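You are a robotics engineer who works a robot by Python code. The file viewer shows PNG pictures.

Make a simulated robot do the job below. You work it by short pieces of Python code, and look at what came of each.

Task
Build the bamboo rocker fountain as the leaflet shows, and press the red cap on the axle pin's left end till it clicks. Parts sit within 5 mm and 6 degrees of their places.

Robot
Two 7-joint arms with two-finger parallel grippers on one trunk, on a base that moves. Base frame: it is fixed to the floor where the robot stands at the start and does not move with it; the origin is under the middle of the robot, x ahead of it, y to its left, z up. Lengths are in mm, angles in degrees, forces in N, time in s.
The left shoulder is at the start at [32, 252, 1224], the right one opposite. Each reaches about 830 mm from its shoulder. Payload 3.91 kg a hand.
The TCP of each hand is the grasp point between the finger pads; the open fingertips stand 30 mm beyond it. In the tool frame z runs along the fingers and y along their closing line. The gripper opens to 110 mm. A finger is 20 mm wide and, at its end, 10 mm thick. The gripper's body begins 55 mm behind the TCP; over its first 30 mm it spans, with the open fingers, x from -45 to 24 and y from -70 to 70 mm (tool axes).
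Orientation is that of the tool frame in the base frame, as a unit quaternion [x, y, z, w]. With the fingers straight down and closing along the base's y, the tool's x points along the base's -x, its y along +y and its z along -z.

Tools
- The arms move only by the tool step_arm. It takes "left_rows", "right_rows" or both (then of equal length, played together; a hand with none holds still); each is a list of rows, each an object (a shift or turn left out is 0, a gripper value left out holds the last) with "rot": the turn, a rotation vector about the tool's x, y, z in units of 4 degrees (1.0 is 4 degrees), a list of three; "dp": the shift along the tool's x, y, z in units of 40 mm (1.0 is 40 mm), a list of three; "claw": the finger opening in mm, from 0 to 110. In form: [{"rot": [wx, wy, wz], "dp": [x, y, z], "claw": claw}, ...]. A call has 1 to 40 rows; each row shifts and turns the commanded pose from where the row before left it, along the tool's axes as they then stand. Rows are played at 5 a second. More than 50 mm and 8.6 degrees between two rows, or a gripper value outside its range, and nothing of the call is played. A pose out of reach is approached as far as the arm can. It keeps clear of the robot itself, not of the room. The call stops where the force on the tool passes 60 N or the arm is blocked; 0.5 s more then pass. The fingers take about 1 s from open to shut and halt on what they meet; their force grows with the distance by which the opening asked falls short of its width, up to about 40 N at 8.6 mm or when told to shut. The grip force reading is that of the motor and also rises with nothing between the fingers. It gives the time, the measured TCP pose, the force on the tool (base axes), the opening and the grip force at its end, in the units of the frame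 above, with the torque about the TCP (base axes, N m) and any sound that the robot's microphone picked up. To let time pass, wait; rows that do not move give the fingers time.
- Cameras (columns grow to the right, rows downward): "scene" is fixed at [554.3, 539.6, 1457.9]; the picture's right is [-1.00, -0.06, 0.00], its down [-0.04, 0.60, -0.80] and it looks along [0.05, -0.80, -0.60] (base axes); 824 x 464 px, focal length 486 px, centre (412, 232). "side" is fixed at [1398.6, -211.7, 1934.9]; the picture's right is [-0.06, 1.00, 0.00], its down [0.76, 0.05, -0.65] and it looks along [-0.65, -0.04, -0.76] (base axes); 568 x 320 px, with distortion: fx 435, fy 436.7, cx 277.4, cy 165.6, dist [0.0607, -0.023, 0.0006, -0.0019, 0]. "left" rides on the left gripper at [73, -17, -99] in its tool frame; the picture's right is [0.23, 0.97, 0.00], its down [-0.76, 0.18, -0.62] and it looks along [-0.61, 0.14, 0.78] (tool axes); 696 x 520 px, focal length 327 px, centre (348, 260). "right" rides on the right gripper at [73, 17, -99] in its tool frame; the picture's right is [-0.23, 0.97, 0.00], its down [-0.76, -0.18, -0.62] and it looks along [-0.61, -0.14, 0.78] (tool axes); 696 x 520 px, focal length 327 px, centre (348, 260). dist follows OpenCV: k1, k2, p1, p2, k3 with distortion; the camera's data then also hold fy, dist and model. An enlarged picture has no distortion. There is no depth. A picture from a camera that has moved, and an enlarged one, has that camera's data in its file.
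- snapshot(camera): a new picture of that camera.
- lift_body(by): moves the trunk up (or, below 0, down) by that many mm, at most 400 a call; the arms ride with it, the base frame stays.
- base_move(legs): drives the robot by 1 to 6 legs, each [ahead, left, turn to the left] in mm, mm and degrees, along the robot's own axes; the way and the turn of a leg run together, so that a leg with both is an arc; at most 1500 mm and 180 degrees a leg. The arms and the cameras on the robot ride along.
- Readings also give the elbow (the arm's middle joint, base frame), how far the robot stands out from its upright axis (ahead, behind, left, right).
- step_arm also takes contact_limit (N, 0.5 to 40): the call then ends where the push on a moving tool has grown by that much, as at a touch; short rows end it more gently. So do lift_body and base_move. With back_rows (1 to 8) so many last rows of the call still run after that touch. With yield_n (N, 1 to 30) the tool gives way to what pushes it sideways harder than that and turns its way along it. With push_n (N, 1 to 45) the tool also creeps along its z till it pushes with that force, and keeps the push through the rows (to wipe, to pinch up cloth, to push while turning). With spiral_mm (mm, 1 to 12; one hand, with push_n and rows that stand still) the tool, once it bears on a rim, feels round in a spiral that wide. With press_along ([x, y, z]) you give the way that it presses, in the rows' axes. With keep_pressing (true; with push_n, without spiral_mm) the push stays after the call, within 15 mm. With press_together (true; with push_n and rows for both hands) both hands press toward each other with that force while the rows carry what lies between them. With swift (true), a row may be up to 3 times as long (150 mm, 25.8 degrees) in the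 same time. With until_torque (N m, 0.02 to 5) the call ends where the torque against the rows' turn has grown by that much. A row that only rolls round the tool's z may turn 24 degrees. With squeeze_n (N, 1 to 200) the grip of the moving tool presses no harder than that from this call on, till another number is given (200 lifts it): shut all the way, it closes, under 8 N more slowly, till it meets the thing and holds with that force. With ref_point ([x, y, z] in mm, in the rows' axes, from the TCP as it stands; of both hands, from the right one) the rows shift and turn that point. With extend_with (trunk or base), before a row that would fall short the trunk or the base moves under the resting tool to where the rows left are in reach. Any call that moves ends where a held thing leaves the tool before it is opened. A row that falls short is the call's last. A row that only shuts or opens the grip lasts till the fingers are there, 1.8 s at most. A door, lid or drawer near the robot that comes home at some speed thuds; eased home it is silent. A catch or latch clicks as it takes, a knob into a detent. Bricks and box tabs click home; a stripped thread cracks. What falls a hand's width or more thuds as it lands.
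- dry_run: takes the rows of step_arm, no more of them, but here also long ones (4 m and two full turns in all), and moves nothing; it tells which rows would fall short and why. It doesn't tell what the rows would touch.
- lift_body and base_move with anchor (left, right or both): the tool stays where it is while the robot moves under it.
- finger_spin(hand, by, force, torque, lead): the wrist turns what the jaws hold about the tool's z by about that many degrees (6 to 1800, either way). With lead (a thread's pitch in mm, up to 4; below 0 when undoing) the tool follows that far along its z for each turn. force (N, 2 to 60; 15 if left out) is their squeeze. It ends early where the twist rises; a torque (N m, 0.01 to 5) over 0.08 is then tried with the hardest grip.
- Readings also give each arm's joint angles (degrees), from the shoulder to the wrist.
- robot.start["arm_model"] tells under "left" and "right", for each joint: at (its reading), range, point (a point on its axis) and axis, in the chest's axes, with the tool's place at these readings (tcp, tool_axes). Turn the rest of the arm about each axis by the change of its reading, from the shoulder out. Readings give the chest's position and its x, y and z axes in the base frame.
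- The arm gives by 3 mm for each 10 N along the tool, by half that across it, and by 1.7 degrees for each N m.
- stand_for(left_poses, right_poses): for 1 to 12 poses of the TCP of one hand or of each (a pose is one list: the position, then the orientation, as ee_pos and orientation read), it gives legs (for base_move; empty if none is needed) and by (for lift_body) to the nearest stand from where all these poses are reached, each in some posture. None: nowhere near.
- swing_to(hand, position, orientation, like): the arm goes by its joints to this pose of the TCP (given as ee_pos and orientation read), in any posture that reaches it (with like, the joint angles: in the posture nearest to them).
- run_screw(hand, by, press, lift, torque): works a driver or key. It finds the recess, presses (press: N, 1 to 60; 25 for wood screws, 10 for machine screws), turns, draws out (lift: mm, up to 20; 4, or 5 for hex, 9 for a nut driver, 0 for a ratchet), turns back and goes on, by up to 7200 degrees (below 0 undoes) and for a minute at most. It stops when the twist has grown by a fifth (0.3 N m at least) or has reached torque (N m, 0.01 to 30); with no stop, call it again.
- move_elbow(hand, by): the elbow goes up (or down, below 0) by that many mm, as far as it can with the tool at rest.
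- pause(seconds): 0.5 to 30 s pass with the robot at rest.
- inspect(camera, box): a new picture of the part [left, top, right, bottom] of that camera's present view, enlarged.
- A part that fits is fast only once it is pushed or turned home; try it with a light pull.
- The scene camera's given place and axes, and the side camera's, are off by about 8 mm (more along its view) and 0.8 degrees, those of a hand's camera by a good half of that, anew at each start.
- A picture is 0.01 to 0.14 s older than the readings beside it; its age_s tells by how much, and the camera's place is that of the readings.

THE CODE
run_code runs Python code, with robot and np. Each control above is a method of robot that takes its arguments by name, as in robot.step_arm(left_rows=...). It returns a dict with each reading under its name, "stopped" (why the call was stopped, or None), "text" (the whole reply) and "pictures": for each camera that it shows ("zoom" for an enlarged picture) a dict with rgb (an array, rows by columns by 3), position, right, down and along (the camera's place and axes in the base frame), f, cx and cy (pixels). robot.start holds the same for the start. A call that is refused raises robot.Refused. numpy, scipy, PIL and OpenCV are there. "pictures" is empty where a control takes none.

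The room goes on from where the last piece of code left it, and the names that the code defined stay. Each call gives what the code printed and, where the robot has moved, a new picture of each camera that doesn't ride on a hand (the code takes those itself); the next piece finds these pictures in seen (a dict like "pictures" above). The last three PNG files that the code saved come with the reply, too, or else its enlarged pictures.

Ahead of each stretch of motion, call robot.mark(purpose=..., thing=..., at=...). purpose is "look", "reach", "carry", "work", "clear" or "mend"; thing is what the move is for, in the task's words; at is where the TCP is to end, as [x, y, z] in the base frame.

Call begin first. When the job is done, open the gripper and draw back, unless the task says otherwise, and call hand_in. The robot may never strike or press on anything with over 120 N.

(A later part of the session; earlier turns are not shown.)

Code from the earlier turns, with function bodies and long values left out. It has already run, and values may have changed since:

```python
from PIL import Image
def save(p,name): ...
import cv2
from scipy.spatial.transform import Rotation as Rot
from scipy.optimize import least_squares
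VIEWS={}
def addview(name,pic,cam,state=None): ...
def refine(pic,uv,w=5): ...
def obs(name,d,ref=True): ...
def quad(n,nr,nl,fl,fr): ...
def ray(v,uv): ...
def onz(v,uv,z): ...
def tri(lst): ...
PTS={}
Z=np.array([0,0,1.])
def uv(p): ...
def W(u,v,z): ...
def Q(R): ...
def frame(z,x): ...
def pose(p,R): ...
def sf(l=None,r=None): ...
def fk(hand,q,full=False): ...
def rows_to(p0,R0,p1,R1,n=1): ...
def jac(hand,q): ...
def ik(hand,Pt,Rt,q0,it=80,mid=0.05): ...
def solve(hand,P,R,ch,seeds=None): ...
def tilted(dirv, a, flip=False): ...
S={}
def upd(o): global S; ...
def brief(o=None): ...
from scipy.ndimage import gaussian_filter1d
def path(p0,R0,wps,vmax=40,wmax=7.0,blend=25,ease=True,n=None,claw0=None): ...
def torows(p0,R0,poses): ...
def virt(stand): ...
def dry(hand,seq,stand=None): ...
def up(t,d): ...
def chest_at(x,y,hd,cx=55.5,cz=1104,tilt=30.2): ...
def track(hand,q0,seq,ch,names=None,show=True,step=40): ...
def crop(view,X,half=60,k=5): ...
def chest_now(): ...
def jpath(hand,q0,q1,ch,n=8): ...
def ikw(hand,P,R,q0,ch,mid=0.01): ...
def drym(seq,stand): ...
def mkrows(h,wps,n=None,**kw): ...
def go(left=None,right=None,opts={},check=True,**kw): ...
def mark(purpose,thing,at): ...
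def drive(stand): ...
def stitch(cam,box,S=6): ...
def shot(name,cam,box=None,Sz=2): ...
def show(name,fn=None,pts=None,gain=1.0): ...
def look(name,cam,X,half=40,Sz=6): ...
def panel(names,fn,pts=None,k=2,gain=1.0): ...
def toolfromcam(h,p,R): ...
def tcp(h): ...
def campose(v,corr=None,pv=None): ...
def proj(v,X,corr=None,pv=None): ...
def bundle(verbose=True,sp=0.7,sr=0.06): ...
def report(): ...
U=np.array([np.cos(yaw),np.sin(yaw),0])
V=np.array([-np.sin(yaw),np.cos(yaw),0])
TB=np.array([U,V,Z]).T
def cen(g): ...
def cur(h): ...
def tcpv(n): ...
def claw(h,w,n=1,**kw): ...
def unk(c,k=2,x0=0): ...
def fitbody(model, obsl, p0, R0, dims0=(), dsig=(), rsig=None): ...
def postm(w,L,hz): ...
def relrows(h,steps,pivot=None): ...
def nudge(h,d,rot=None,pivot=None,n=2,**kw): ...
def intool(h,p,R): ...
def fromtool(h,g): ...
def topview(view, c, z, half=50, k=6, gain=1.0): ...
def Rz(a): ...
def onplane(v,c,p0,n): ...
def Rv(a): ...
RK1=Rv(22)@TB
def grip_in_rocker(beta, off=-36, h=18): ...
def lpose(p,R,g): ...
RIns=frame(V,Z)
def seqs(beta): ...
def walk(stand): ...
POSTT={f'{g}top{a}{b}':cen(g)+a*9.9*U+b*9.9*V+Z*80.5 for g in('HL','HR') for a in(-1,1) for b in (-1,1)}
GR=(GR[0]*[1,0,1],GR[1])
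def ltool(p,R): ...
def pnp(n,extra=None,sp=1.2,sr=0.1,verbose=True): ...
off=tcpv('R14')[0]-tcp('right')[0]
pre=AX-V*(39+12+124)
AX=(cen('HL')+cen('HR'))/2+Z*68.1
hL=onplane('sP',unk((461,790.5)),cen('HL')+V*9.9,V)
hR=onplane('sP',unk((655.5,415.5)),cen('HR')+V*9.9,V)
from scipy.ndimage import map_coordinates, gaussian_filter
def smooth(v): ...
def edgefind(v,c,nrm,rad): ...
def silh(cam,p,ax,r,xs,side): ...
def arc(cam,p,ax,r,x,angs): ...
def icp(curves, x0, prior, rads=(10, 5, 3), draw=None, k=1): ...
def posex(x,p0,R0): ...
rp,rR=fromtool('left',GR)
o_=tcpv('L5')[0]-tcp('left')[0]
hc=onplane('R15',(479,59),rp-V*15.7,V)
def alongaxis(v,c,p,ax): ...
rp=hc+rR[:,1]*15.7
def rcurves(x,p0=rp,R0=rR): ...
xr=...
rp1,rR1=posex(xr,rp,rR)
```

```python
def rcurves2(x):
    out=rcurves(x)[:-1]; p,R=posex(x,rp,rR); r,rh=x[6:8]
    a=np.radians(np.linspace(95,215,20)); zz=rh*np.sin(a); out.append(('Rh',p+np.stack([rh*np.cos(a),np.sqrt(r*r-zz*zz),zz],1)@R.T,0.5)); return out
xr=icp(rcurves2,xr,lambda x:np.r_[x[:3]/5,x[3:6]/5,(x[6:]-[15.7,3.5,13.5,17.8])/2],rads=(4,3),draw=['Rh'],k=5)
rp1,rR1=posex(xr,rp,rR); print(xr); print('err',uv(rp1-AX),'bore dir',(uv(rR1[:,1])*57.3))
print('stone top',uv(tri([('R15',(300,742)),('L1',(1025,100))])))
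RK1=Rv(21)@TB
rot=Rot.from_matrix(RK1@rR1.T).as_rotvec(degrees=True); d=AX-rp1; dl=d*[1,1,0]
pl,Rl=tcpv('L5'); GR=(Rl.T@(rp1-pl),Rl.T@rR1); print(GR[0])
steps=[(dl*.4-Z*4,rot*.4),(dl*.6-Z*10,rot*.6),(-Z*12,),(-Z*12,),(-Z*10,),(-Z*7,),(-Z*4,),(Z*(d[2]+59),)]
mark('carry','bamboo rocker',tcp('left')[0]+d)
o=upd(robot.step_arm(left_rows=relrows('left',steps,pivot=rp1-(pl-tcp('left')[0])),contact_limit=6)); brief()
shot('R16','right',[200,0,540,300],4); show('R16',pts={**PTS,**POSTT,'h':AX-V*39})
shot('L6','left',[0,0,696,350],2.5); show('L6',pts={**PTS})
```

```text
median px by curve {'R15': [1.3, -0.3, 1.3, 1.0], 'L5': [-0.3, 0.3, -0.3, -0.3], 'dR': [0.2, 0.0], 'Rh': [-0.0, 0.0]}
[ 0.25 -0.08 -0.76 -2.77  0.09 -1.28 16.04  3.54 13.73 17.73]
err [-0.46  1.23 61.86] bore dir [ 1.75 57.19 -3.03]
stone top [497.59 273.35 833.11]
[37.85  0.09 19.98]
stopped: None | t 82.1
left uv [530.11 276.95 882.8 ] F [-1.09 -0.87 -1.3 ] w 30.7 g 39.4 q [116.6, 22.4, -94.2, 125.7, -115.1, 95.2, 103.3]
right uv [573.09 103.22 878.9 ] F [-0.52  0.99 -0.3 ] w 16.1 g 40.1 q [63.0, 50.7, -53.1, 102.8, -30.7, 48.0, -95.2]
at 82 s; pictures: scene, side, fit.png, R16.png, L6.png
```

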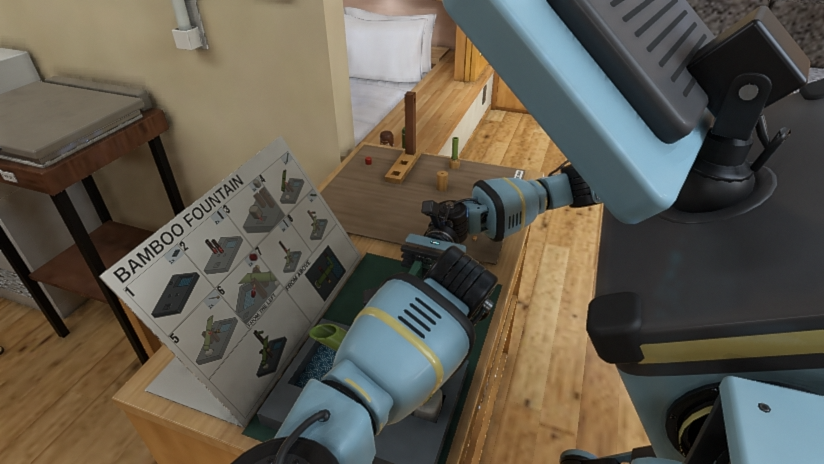

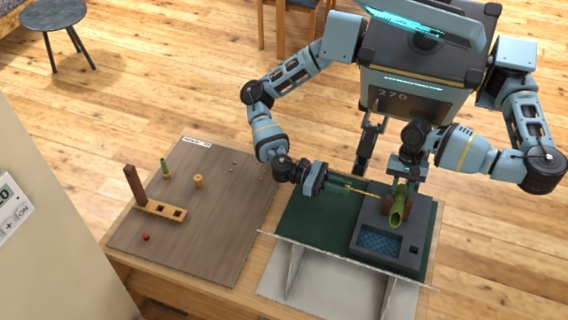

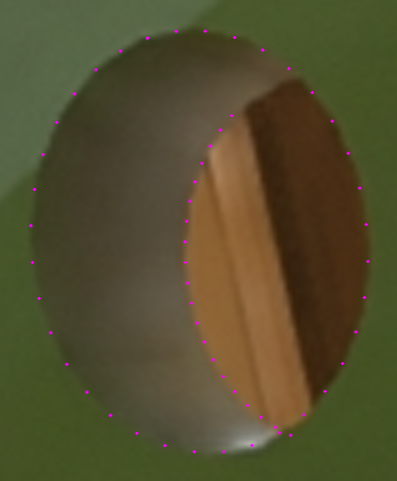

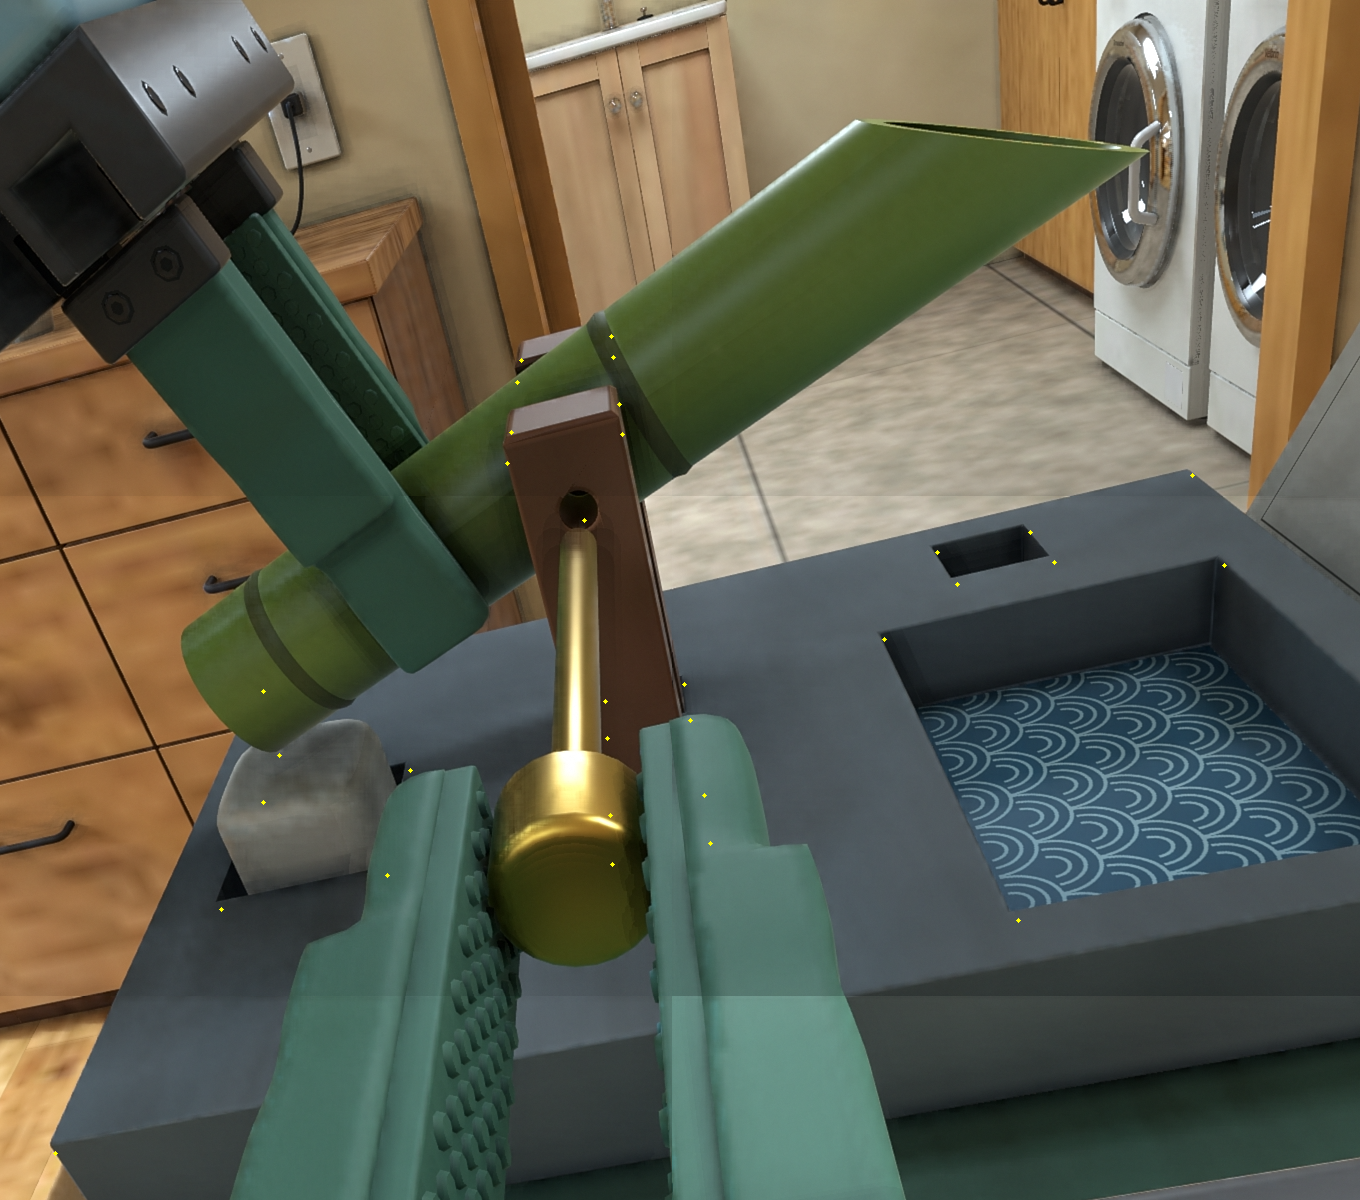

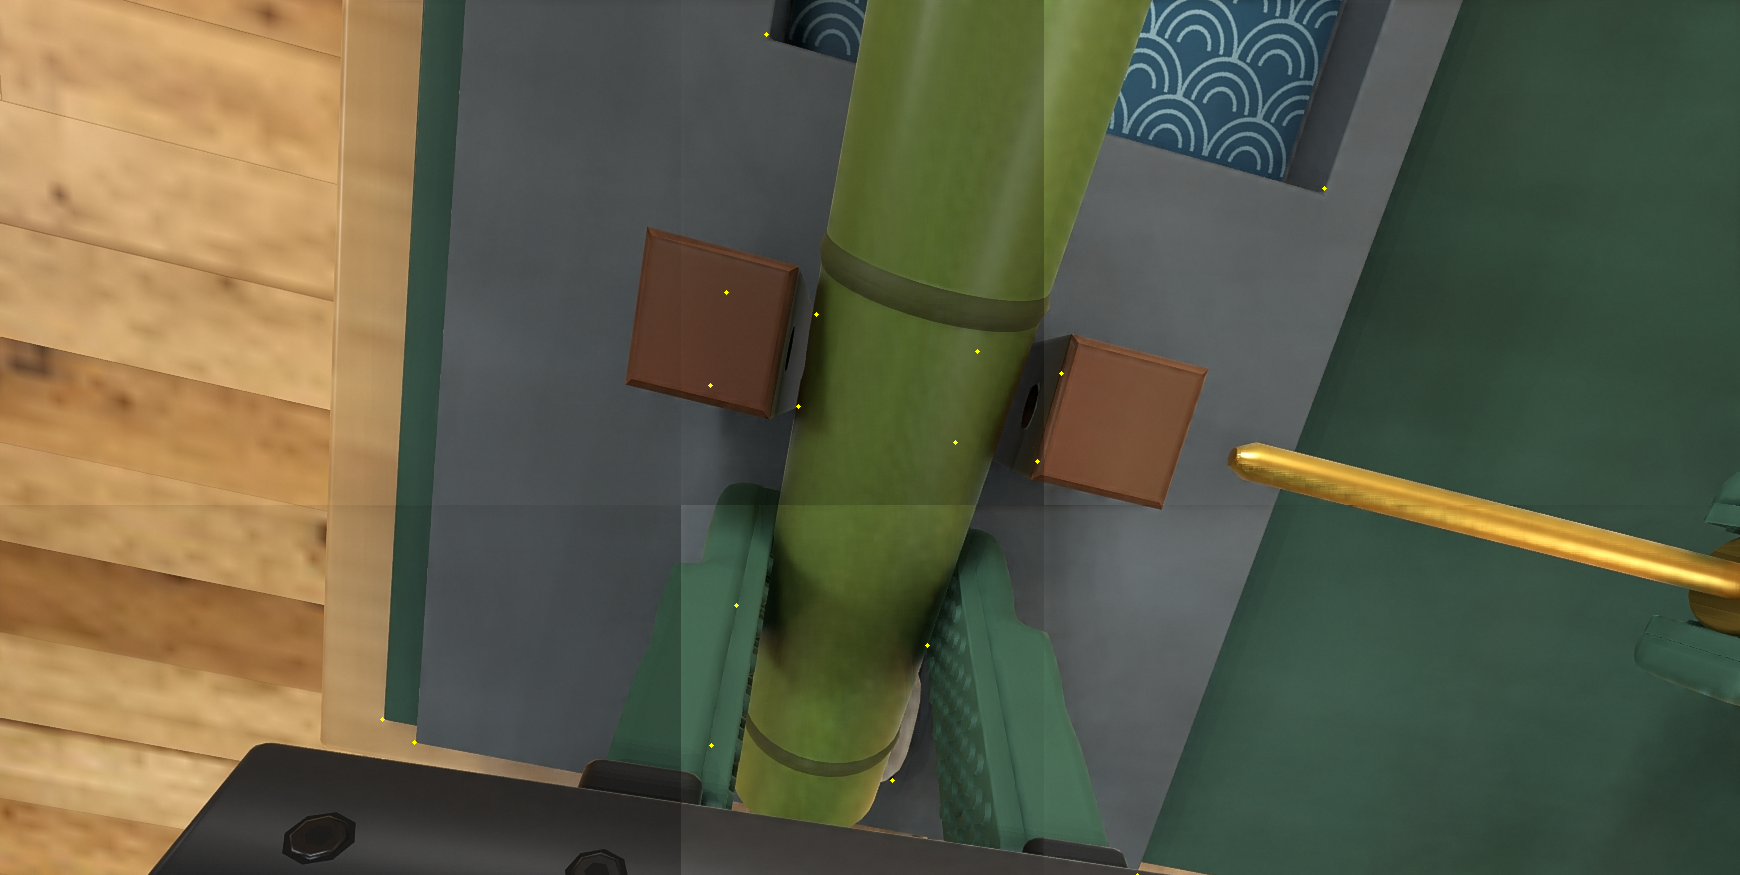

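```python
def seg(a,b,t0=0.1,t1=0.9,n=10): return a+np.outer(np.linspace(t0,t1,n),b-a)
def circ(c,e1,e2,r,a0=0,a1=350,n=24):
    a=np.radians(np.linspace(a0,a1,n)); return c+r*(np.outer(np.cos(a),e1)+np.outer(np.sin(a),e2))
def autopts(n,keys,rad=9,pv0=None):
    v=VIEWS[n]; g=cv2.cvtColor(v['pic']['rgb'],cv2.COLOR_RGB2GRAY).astype(np.float32)
    for k in keys:
        c0=proj(v,PTS[k],None,pv0); c=np.array([[c0]],np.float32)
        if not(15<c0[0]<g.shape[1]-15 and 15<c0[1]<g.shape[0]-15): continue
        cv2.cornerSubPix(g,c,(rad,rad),(-1,-1),(3,40,0.01)); cv2.cornerSubPix(g,c,(5,5),(-1,-1),(3,40,0.01))
        if 1e-3<np.linalg.norm(c[0,0]-c0)<rad+3: v['obs'][k]=c[0,0].astype(float)
    return {k:(v['obs'][k]-proj(v,PTS[k],None,pv0)).round(1) for k in v['obs']}
obs('R16',{'HT_nl':(932,545),'HT_fl':(1025,524),'HT_fr':(1049,555),'HT_nr':(952,576),'P_nl':(879,632),'P_fl':(1219,557),'P_nr':(1010,910),'B_fl':(1187,470),'S_nr':(217,901),'S_fl':(405,764),'B_nr':(51,1144)})
obs('L6',{'P_nl':(768,39),'P_nr':(1325,193),'M_nl':(385,720),'B_nl':(417,743)})
pnp('R16');pnp('L6')
look('dR','side',AX-V*30,(55,40)); VIEWS['dR']['radk']=0.5
RKP=xr[6:10].copy()
def asm(x,Rn,Ln,p0,R0,pin0,pinvis):
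    VIEWS[Rn]['pv']=x[0:6]; VIEWS[Ln]['pv']=x[6:12]
    p,R=posex(x[12:18],p0,R0); ax=R[:,0]; r,rh,x1,x2=RKP
    w,zt,zh,rph=x[18:22]; out=[]
    cR=campose(VIEWS[Rn])[1]; cL=campose(VIEWS[Ln])[1]; cD=campose(VIEWS['dR'])[1]
    for sd in (1,-1):
        out.append((Rn,silh(cR,p,ax,r,np.r_[np.linspace(-66,-56,6),np.linspace(-22,-16,4),np.linspace(22,70,20)],sd),1))
        out.append((Ln,silh(cL,p,ax,r,np.r_[np.linspace(-22,-14,6),np.linspace(21,50,16)],sd),1))
        out.append(('dR',silh(cD,p,ax,r,np.linspace(30,75,20),sd),0.7))
    for xx in (x1,x2):
        out.append((Ln,arc(cL,p,ax,r,xx,np.linspace(-60,60,15)),1.0)); out.append((Rn,arc(cR,p,ax,r,xx,np.linspace(-60,60,15)),2))
    for g in('HL','HR'):
        c=cen(g)+Z*zt; cs=[c+w/2*(a*U+b*V) for a,b in((-1,-1),(-1,1),(1,1),(1,-1))]
        for i in range(4):
            if (g,i) in (('HL',3),('HR',1)): continue
            out.append((Ln,seg(cs[i],cs[(i+1)%4]),1))
    h=cen('HR')+Z*zh
    out.append((Rn,circ(h-V*w/2,U,Z,rph,-50,230,20),0.7))
    out.append((Ln,circ(h+V*w/2,U,Z,rph,0,345,16),1.0))
    # pin
    tip=pin0+TB@x[22:25]; pa=V+U*np.radians(x[25])+Z*np.radians(x[26]); pa/=np.linalg.norm(pa)
    for sd in (1,-1):
        out.append((Rn,silh(cR,tip,pa,x[27],np.linspace(-70,-pinvis,20),sd),1))
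        out.append((Ln,silh(cL,tip,pa,x[27],np.linspace(-70,-pinvis,20),sd),1))
        out.append(('dR',silh(cD,tip,pa,x[27],np.linspace(-85,-pinvis,20),sd),0.7))
    return out
def asmprior(x,Rn,Ln):
    r=[]
    for n,pv in((Rn,x[0:6]),(Ln,x[6:12])):
        v=VIEWS[n]; ks=list(v['obs']); r.append(((proj(v,np.array([PTS[k] for k in ks]),None,pv)-np.array([v['obs'][k] for k in ks]))/0.5).ravel()); r.append(pv/np.array([1.2]*3+[.1]*3))
    r+= [x[12:15]/3,x[15:18]/[0.3,2,2],(x[18:22]-[19.8,80,68.1,3.35])/[.3,1,.15,.2],x[22:25]/[3,.3,3],x[25:27]/3,(x[27:28]-3)/.2]
    return np.concatenate(r)
pl,Rl=tcpv('L6'); rp2,rR2=pl+Rl@GR[0],Rl@GR[1]; print('rocker by left cam',uv(rp2-AX),uv(rR2[:,1])*57.3)
pr,Rr_=tcpv('R16'); tip0=pr+Rr_[:,2]*124; print('tip by right cam',uv(tip0-AX))
x0=np.r_[VIEWS['R16']['pv'],VIEWS['L6']['pv'],np.zeros(6),19.8,80,68.1,3.35,np.zeros(5),3.0]
xa=icp(lambda x:asm(x,'R16','L6',rp2,rR2,tip0,6),x0,lambda x:asmprior(x,'R16','L6'),rads=(8,5,3),draw=['R16','L6'])
rp3,rR3=posex(xa[12:18],rp2,rR2); AXf=(cen('HL')+cen('HR'))/2+Z*xa[20]
print('pv',xa[:12]); print('post',xa[18:22]); print('rocker',uv(rp3-AXf),'bore',uv(rR3[:,1])*57.3); print('tip',uv(tip0+TB@xa[22:25]-AXf),'dir',xa[25:27],'r',xa[27])
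```

```text
R16 pv [ 1.06  1.48 -0.16 -0.05  0.04  0.04] res px [1.  0.9]
L6 pv [-0.32 -0.1  -1.05  0.02  0.06 -0.11] res px [0.5 0.4]
rocker by left cam [-0.3   0.53  0.19] [ 0.32 57.3  -0.28]
tip by right cam [ -0.03 -52.61  -0.99]
median px by curve {'R16': [0.7, -0.5, 0.0, 0.0, -0.0, 0.0, -0.0], 'L6': [-0.0, -0.0, 0.0, -0.0, -0.4, -0.2, 0.2, 0.2, -0.5, 0.1, 0.0, -0.2, 0.2], 'dR': [-0.0, -0.0, 0.2, -0.3]}
pv [ 1.04  1.82 -0.25 -0.01  0.04  0.02 -0.22  0.27 -1.13  0.1   0.06 -0.17]
post [20.06 80.76 68.09  3.34]
rocker [-0.56  0.5   0.83] bore [ 0.32 57.3  -0.28]
tip [ -0.1  -52.61  -1.05] dir [ 0.3  -0.05] r 3.0018441631770187
at 82 s; pictures: fit.png
```

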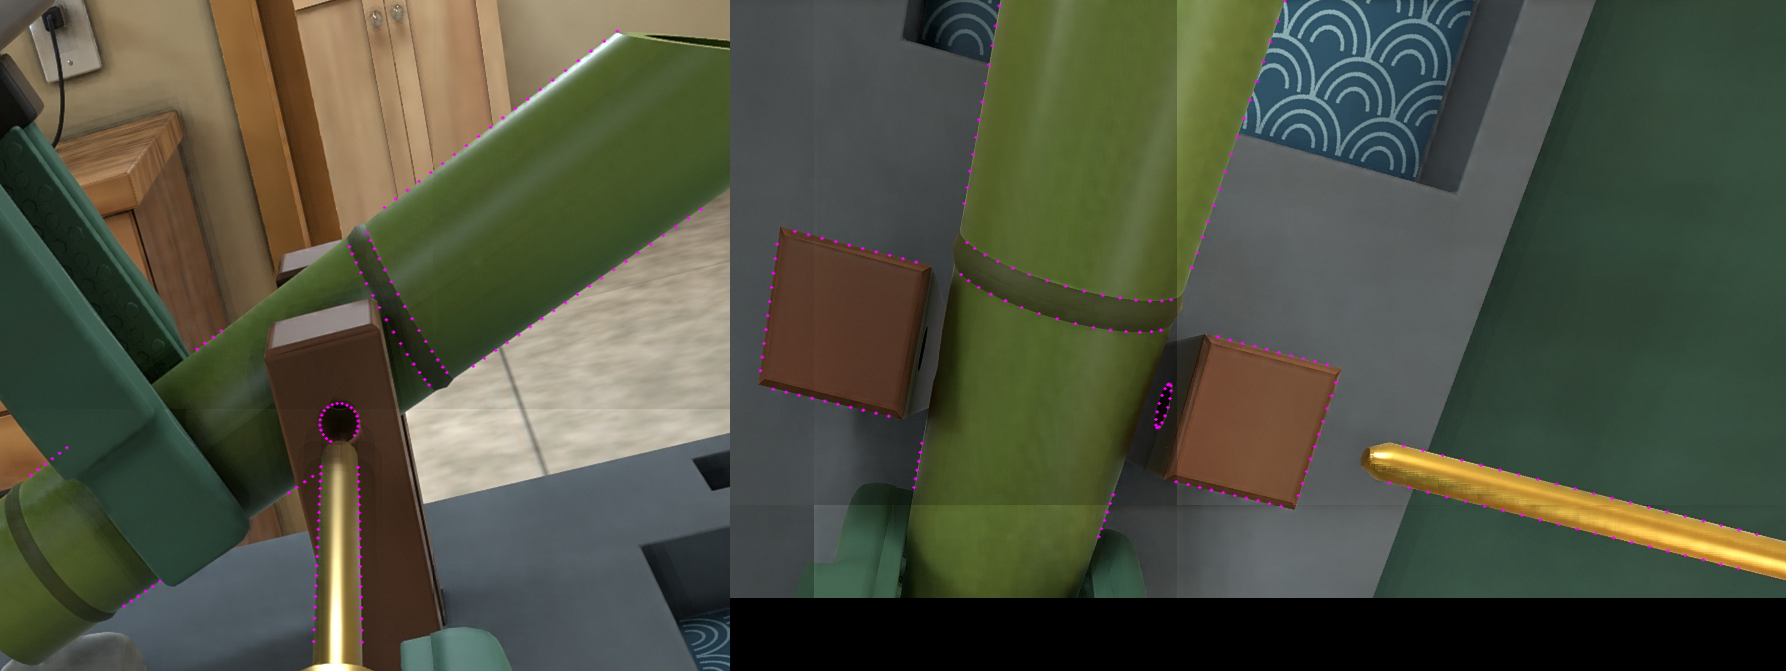

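```python
mark('work','axle pin',AX-V*(39+31))
rs=[(W(0.05,4,0.7),Z*0.2),(W(0.05,5,0.35),Z*0.1)]+[(V*3,)]*3+[(V*4.3,)]*3
ls=[(W(0.25,-0.15,-0.3),),(W(0.2,-0.15,-0.25),)]+[(Z*0,)]*6
o=upd(robot.step_arm(right_rows=relrows('right',rs,pivot=tcp('right')[0]+V*124),left_rows=relrows('left',ls),contact_limit=4)); brief()
def refit(tag,pinvis):
    global rp3,rR3,xa,AXf
    Rn,Ln='R'+tag,'L'+tag
    shot(Rn,'right',[200,0,600,330],4); shot(Ln,'left',[0,0,696,350],2.5)
    print(autopts(Rn,['HT_nl','HT_fl','HT_fr','HT_nr','P_nl','P_fl','P_nr','B_fl','S_nr'],pv0=xa[:6])); print(autopts(Ln,['P_nl','P_nr','M_nl'],pv0=xa[6:12]))
    pnp(Rn);pnp(Ln); look('dR','side',AX-V*30,(55,40)); VIEWS['dR']['radk']=0.5
    pl,Rl=tcpv(Ln); rp2,rR2=pl+Rl@GR[0],Rl@GR[1]; print('rocker by left cam',uv(rp2-AX))
    pr,Rr_=tcpv(Rn); tip0=pr+Rr_[:,2]*124; print('tip by right cam',uv(tip0-AX))
    pinvis=max(6,uv(tip0-AX)[1]+39+14)
    x0=np.r_[VIEWS[Rn]['pv'],VIEWS[Ln]['pv'],np.zeros(6),xa[18:22],np.zeros(5),3.0]
    xa=icp(lambda x:asm(x,Rn,Ln,rp2,rR2,tip0,pinvis),x0,lambda x:asmprior(x,Rn,Ln),rads=(8,5,3),draw=[Rn,Ln])
    rp3,rR3=posex(xa[12:18],rp2,rR2); AXf=(cen('HL')+cen('HR'))/2+Z*xa[20]
    print('post',xa[18:22]); print('rocker',uv(rp3-AXf),'bore',uv(rR3[:,1])*57.3); print('tip',uv(tip0+TB@xa[22:25]-AXf),'dir',xa[25:27])
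refit('17',0)
```

```text
stopped: None | t 84.1
left uv [530.94 277.63 883.2 ] F [-0.73 -0.34  0.1 ] w 30.7 g 40.2 q [116.5, 22.3, -94.2, 125.5, -115.2, 95.1, 103.2]
right uv [572.65 135.39 878.7 ] F [-0.44  0.39 -1.4 ] w 16.1 g 40.0 q [64.8, 47.1, -55.3, 103.2, -33.6, 44.8, -92.9]
{'HT_nl': array([ 7. , -0.2]), 'HT_fl': array([6.7, 0.1]), 'HT_nr': array([7.5, 0.2]), 'P_nl': array([8.4, 0.6]), 'P_fl': array([ 6.2, -0.5]), 'B_fl': array([ 8.3, -0.2]), 'S_nr': array([ 7.8, -0.5])}
{'P_nl': array([ 8.6, -2.3]), 'P_nr': array([ 1.7, -6. ]), 'M_nl': array([-7.7,  4.6])}
R17 pv [-0.22  1.69 -0.32 -0.04 -0.03 -0.02] res px [1.8 0.6]
L17 pv [-0.61 -0.01  0.74  0.16  0.17  0.03] res px [11.5  2.8]
rocker by left cam [-0.02  0.3   0.64]
tip by right cam [ -0.4  -21.48  -0.52]
median px by curve {'R17': [0.3, -0.2, 0.5, 0.5, 0.1, 0.1, -0.0], 'L17': [-0.3, 0.5, -0.3, -0.0, -0.6, -0.2, 0.6, 0.3, -0.5, 0.1, 0.2, -0.2, 0.2], 'dR': [-0.2, -0.2, 0.2, -0.3]}
post [20.05 80.99 68.03  3.32]
rocker [ 0.21 -0.52  0.05] bore [ 0.2  57.3  -0.32]
tip [ -0.26 -21.48  -0.03] dir [-0.52 -0.45]
at 84 s; pictures: scene, side, fit.png
```

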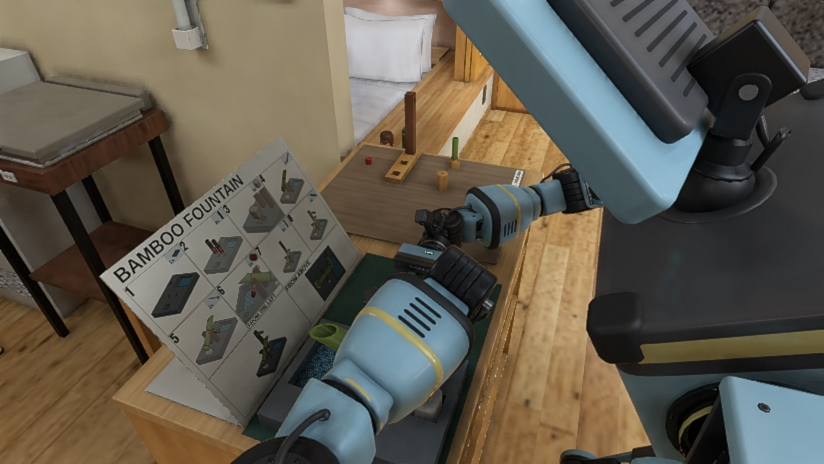

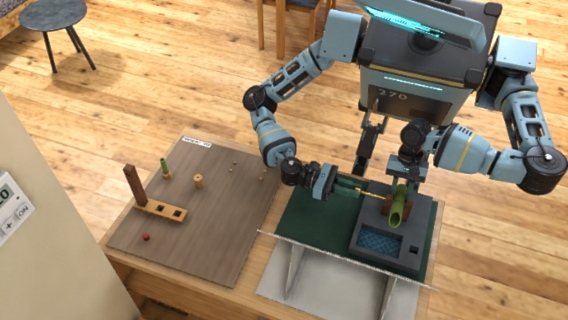

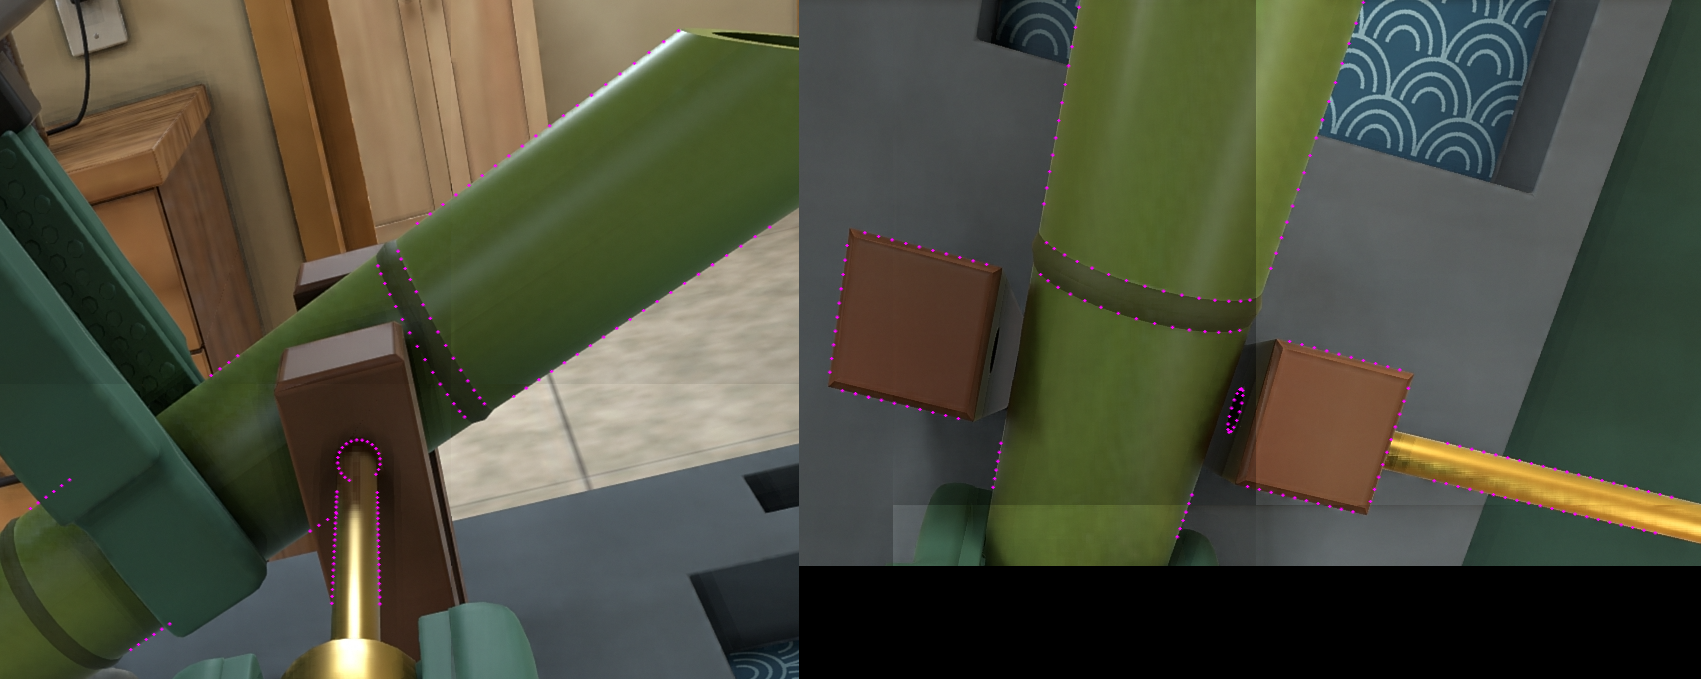

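```python
rot=(U*0.35-Z*0.4)
rs=[(V*3,rot/2),(V*3,rot/2)]+[(V*3,)]*1+[(V*5,)]*5+[(V*3,)]*4+[(V*5,)]*5
p0=tcp('right')[0]
o=upd(robot.step_arm(right_rows=relrows('right',rs,pivot=p0+V*116),contact_limit=6)); brief()
print('travel',uv(tcp('right')[0]-p0))
shot('L18','left',[100,0,696,350],2.5); show('L18')
```

```text
stopped: None | t 87.9
left uv [531.07 277.88 883.3 ] F [-1.23  0.24  0.3 ] w 30.7 g 39.8 q [116.5, 22.3, -94.2, 125.5, -115.2, 95.2, 103.2]
right uv [574.   204.31 880.2 ] F [ 0.28 -0.23 -1.4 ] w 16.1 g 40.3 q [68.0, 38.9, -60.3, 103.2, -40.0, 36.4, -88.6]
travel [-1.27 70.34 -0.37]
at 88 s; pictures: scene, side, L18.png
```

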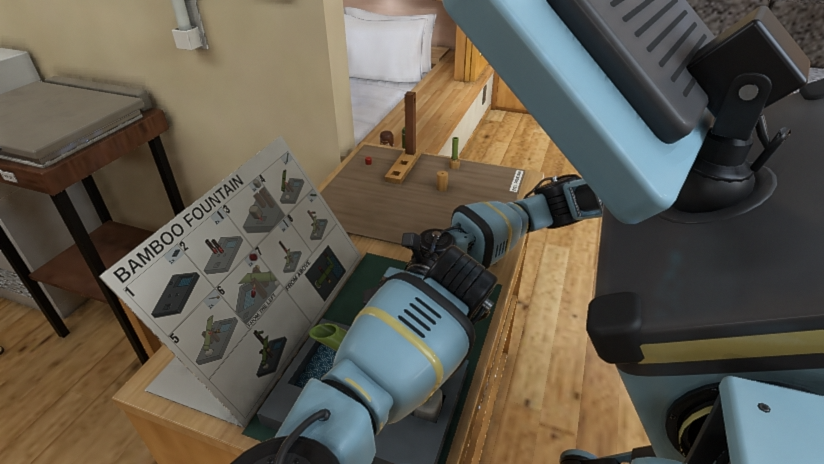

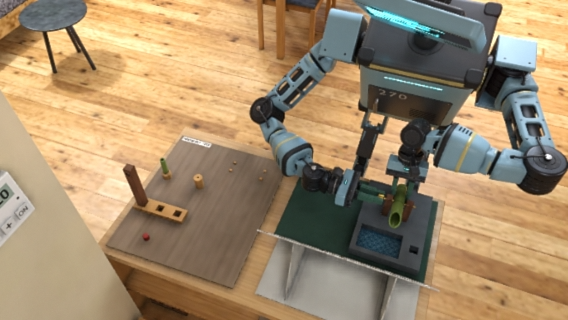

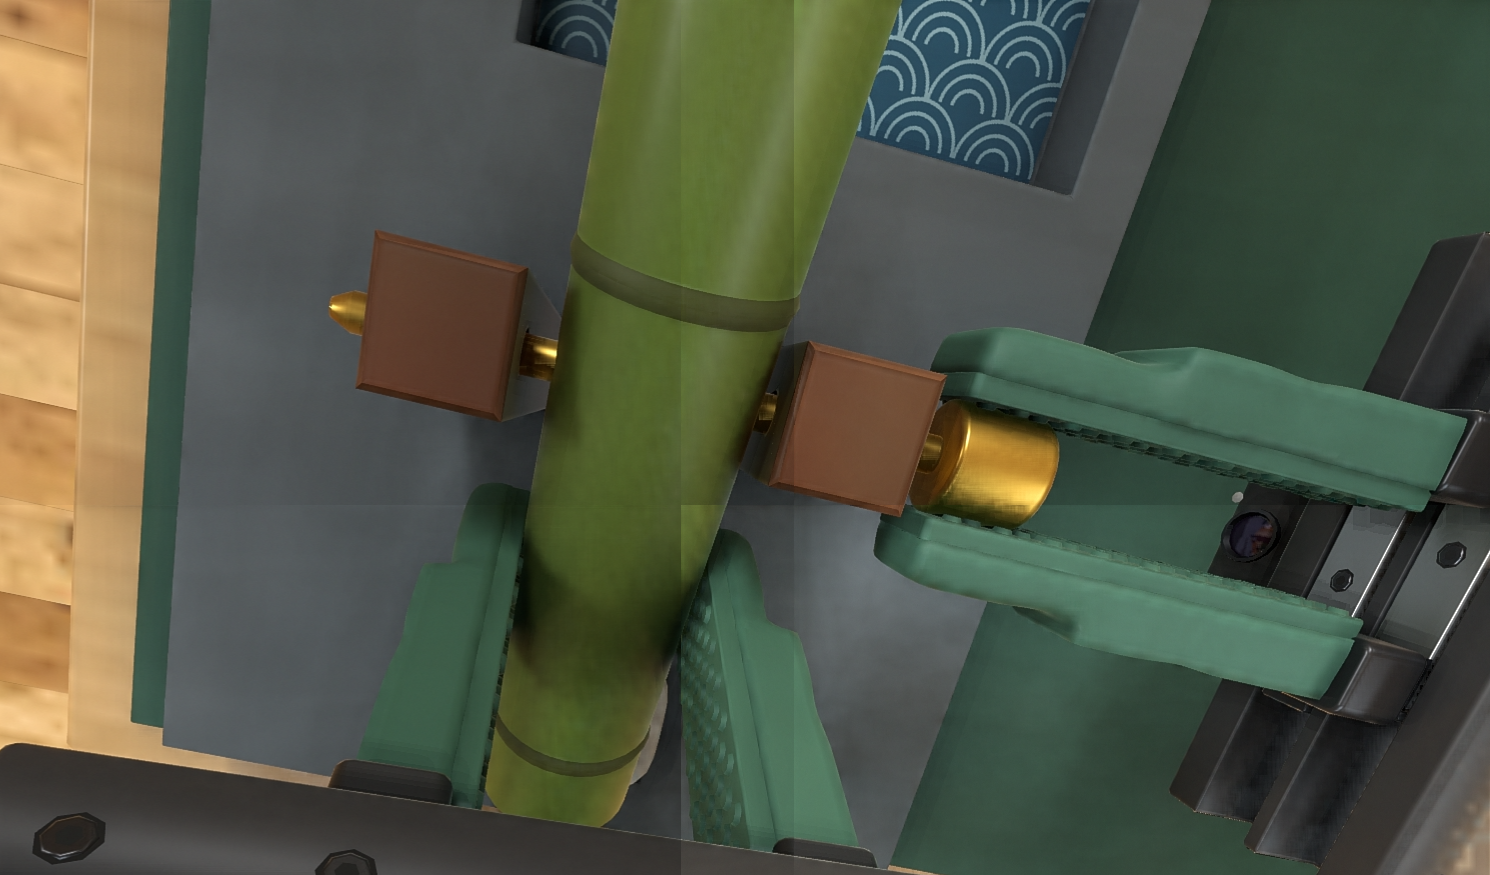

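```python
p0=tcp('right')[0]
o=upd(robot.step_arm(right_rows=relrows('right',[(V*1.5,)]*2+[(V*1.0,)]*3),contact_limit=2.5)); brief()
print('travel',uv(tcp('right')[0]-p0))
shot('L19','left',[200,60,560,260],4); show('L19')
```

```text
stopped: None | t 89.1
left uv [531.2  277.82 883.  ] F [-0.21  0.67 -0.4 ] w 30.7 g 39.5 q [116.5, 22.3, -94.2, 125.4, -115.2, 95.1, 103.1]
right uv [573.51 209.51 878.1 ] F [-0.71 -1.06  0.1 ] w 16.1 g 39.9 q [68.2, 37.9, -60.5, 102.6, -40.2, 36.2, -88.6]
travel [0.52 4.15 1.06]
at 89 s; pictures: scene, side, L19.png
```

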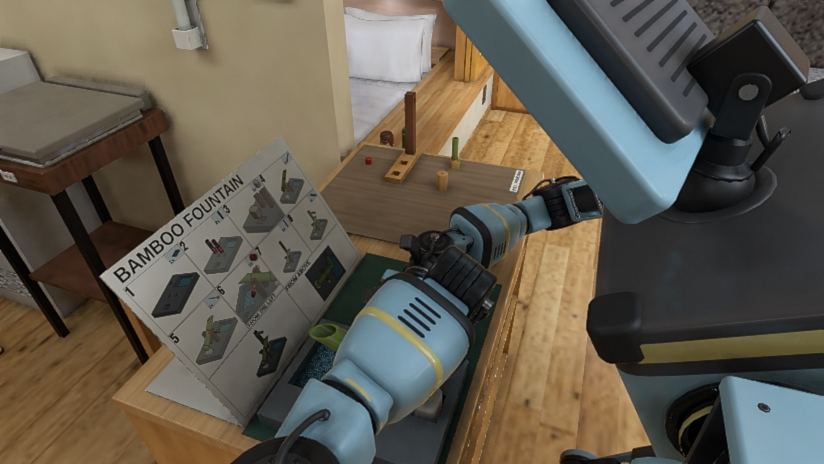

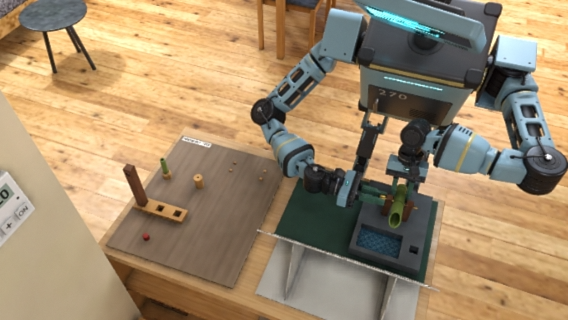

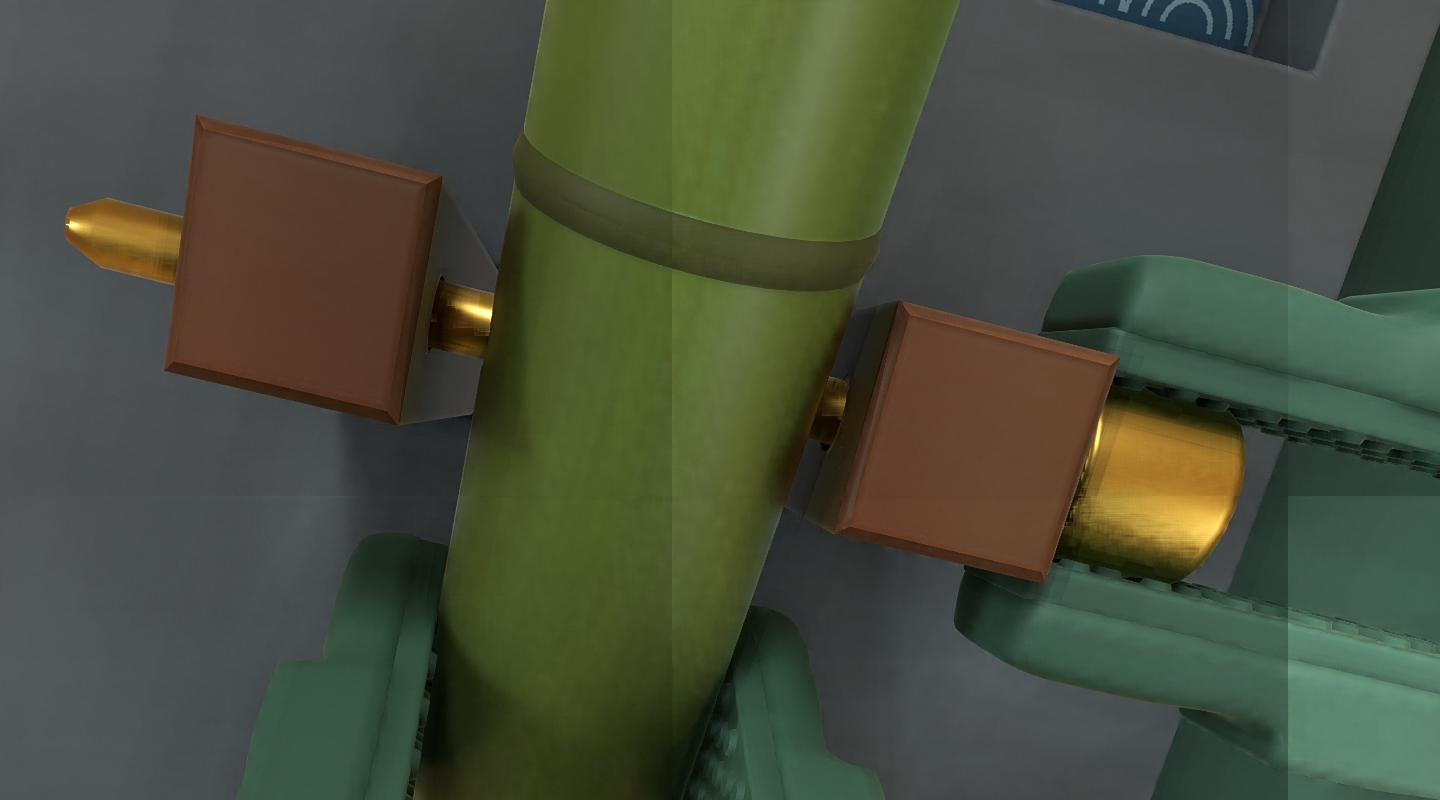

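```python
def rel(p,stand): return Rz(-stand[2]).dot(np.array(p)-[stand[0],stand[1],0])
sA=(226,141.2,-5.8)
print('foot corner',rel(onz('R8',(215,405),15),sA),rel(onz('R8',(247,393),15),sA),'left foot',rel(onz('R8',(120,278),15),sA),rel(onz('R8',(127,118),15),sA))
print('cabinet foot?',uv(onz('R8',(180,430),0)))
print('knee front (z445)',rel(onz('R8',(262,590),470),sA), rel(onz('R8',(175,205),470),sA))
print('wall', uv(onz('R2',(1118,183),0)), 'table far edge',uv(onz('R2',(1160,10),779)),uv(onz('R2',(1062,393),779)))
shot('sw','scene',[0,0,824,464],1)
print('wall edge',uv(tri([('R2',(1240,550)),('ST',(20,200))])))
look('dK','side',W(250,215,450),(70,45),5); panel(['dK'],'a.png',[np.array([176.6,179.5,0])+Rz(-17.3)@np.array([x,y,445]) for x in (50,100,150,200) for y in (-111,111)],k=2)
```

```text
foot corner [-86.69 -63.04  15.  ] [-52.51 -66.53  15.  ] left foot [-93.06  59.73  15.  ] [ -7.99 148.9   15.  ]
cabinet foot? [ 50.41 105.44   0.  ]
knee front (z445) [ 85.36 -91.89 470.  ] [163.81  77.38 470.  ]
wall [1430.8  -830.97    0.  ] table far edge [ 979.87 -349.98  779.  ] [ 979.86 -527.04  779.  ]
wall edge [1040.03 -584.12  849.67]
panel widths [1400]
at 89 s; pictures: a.png
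```

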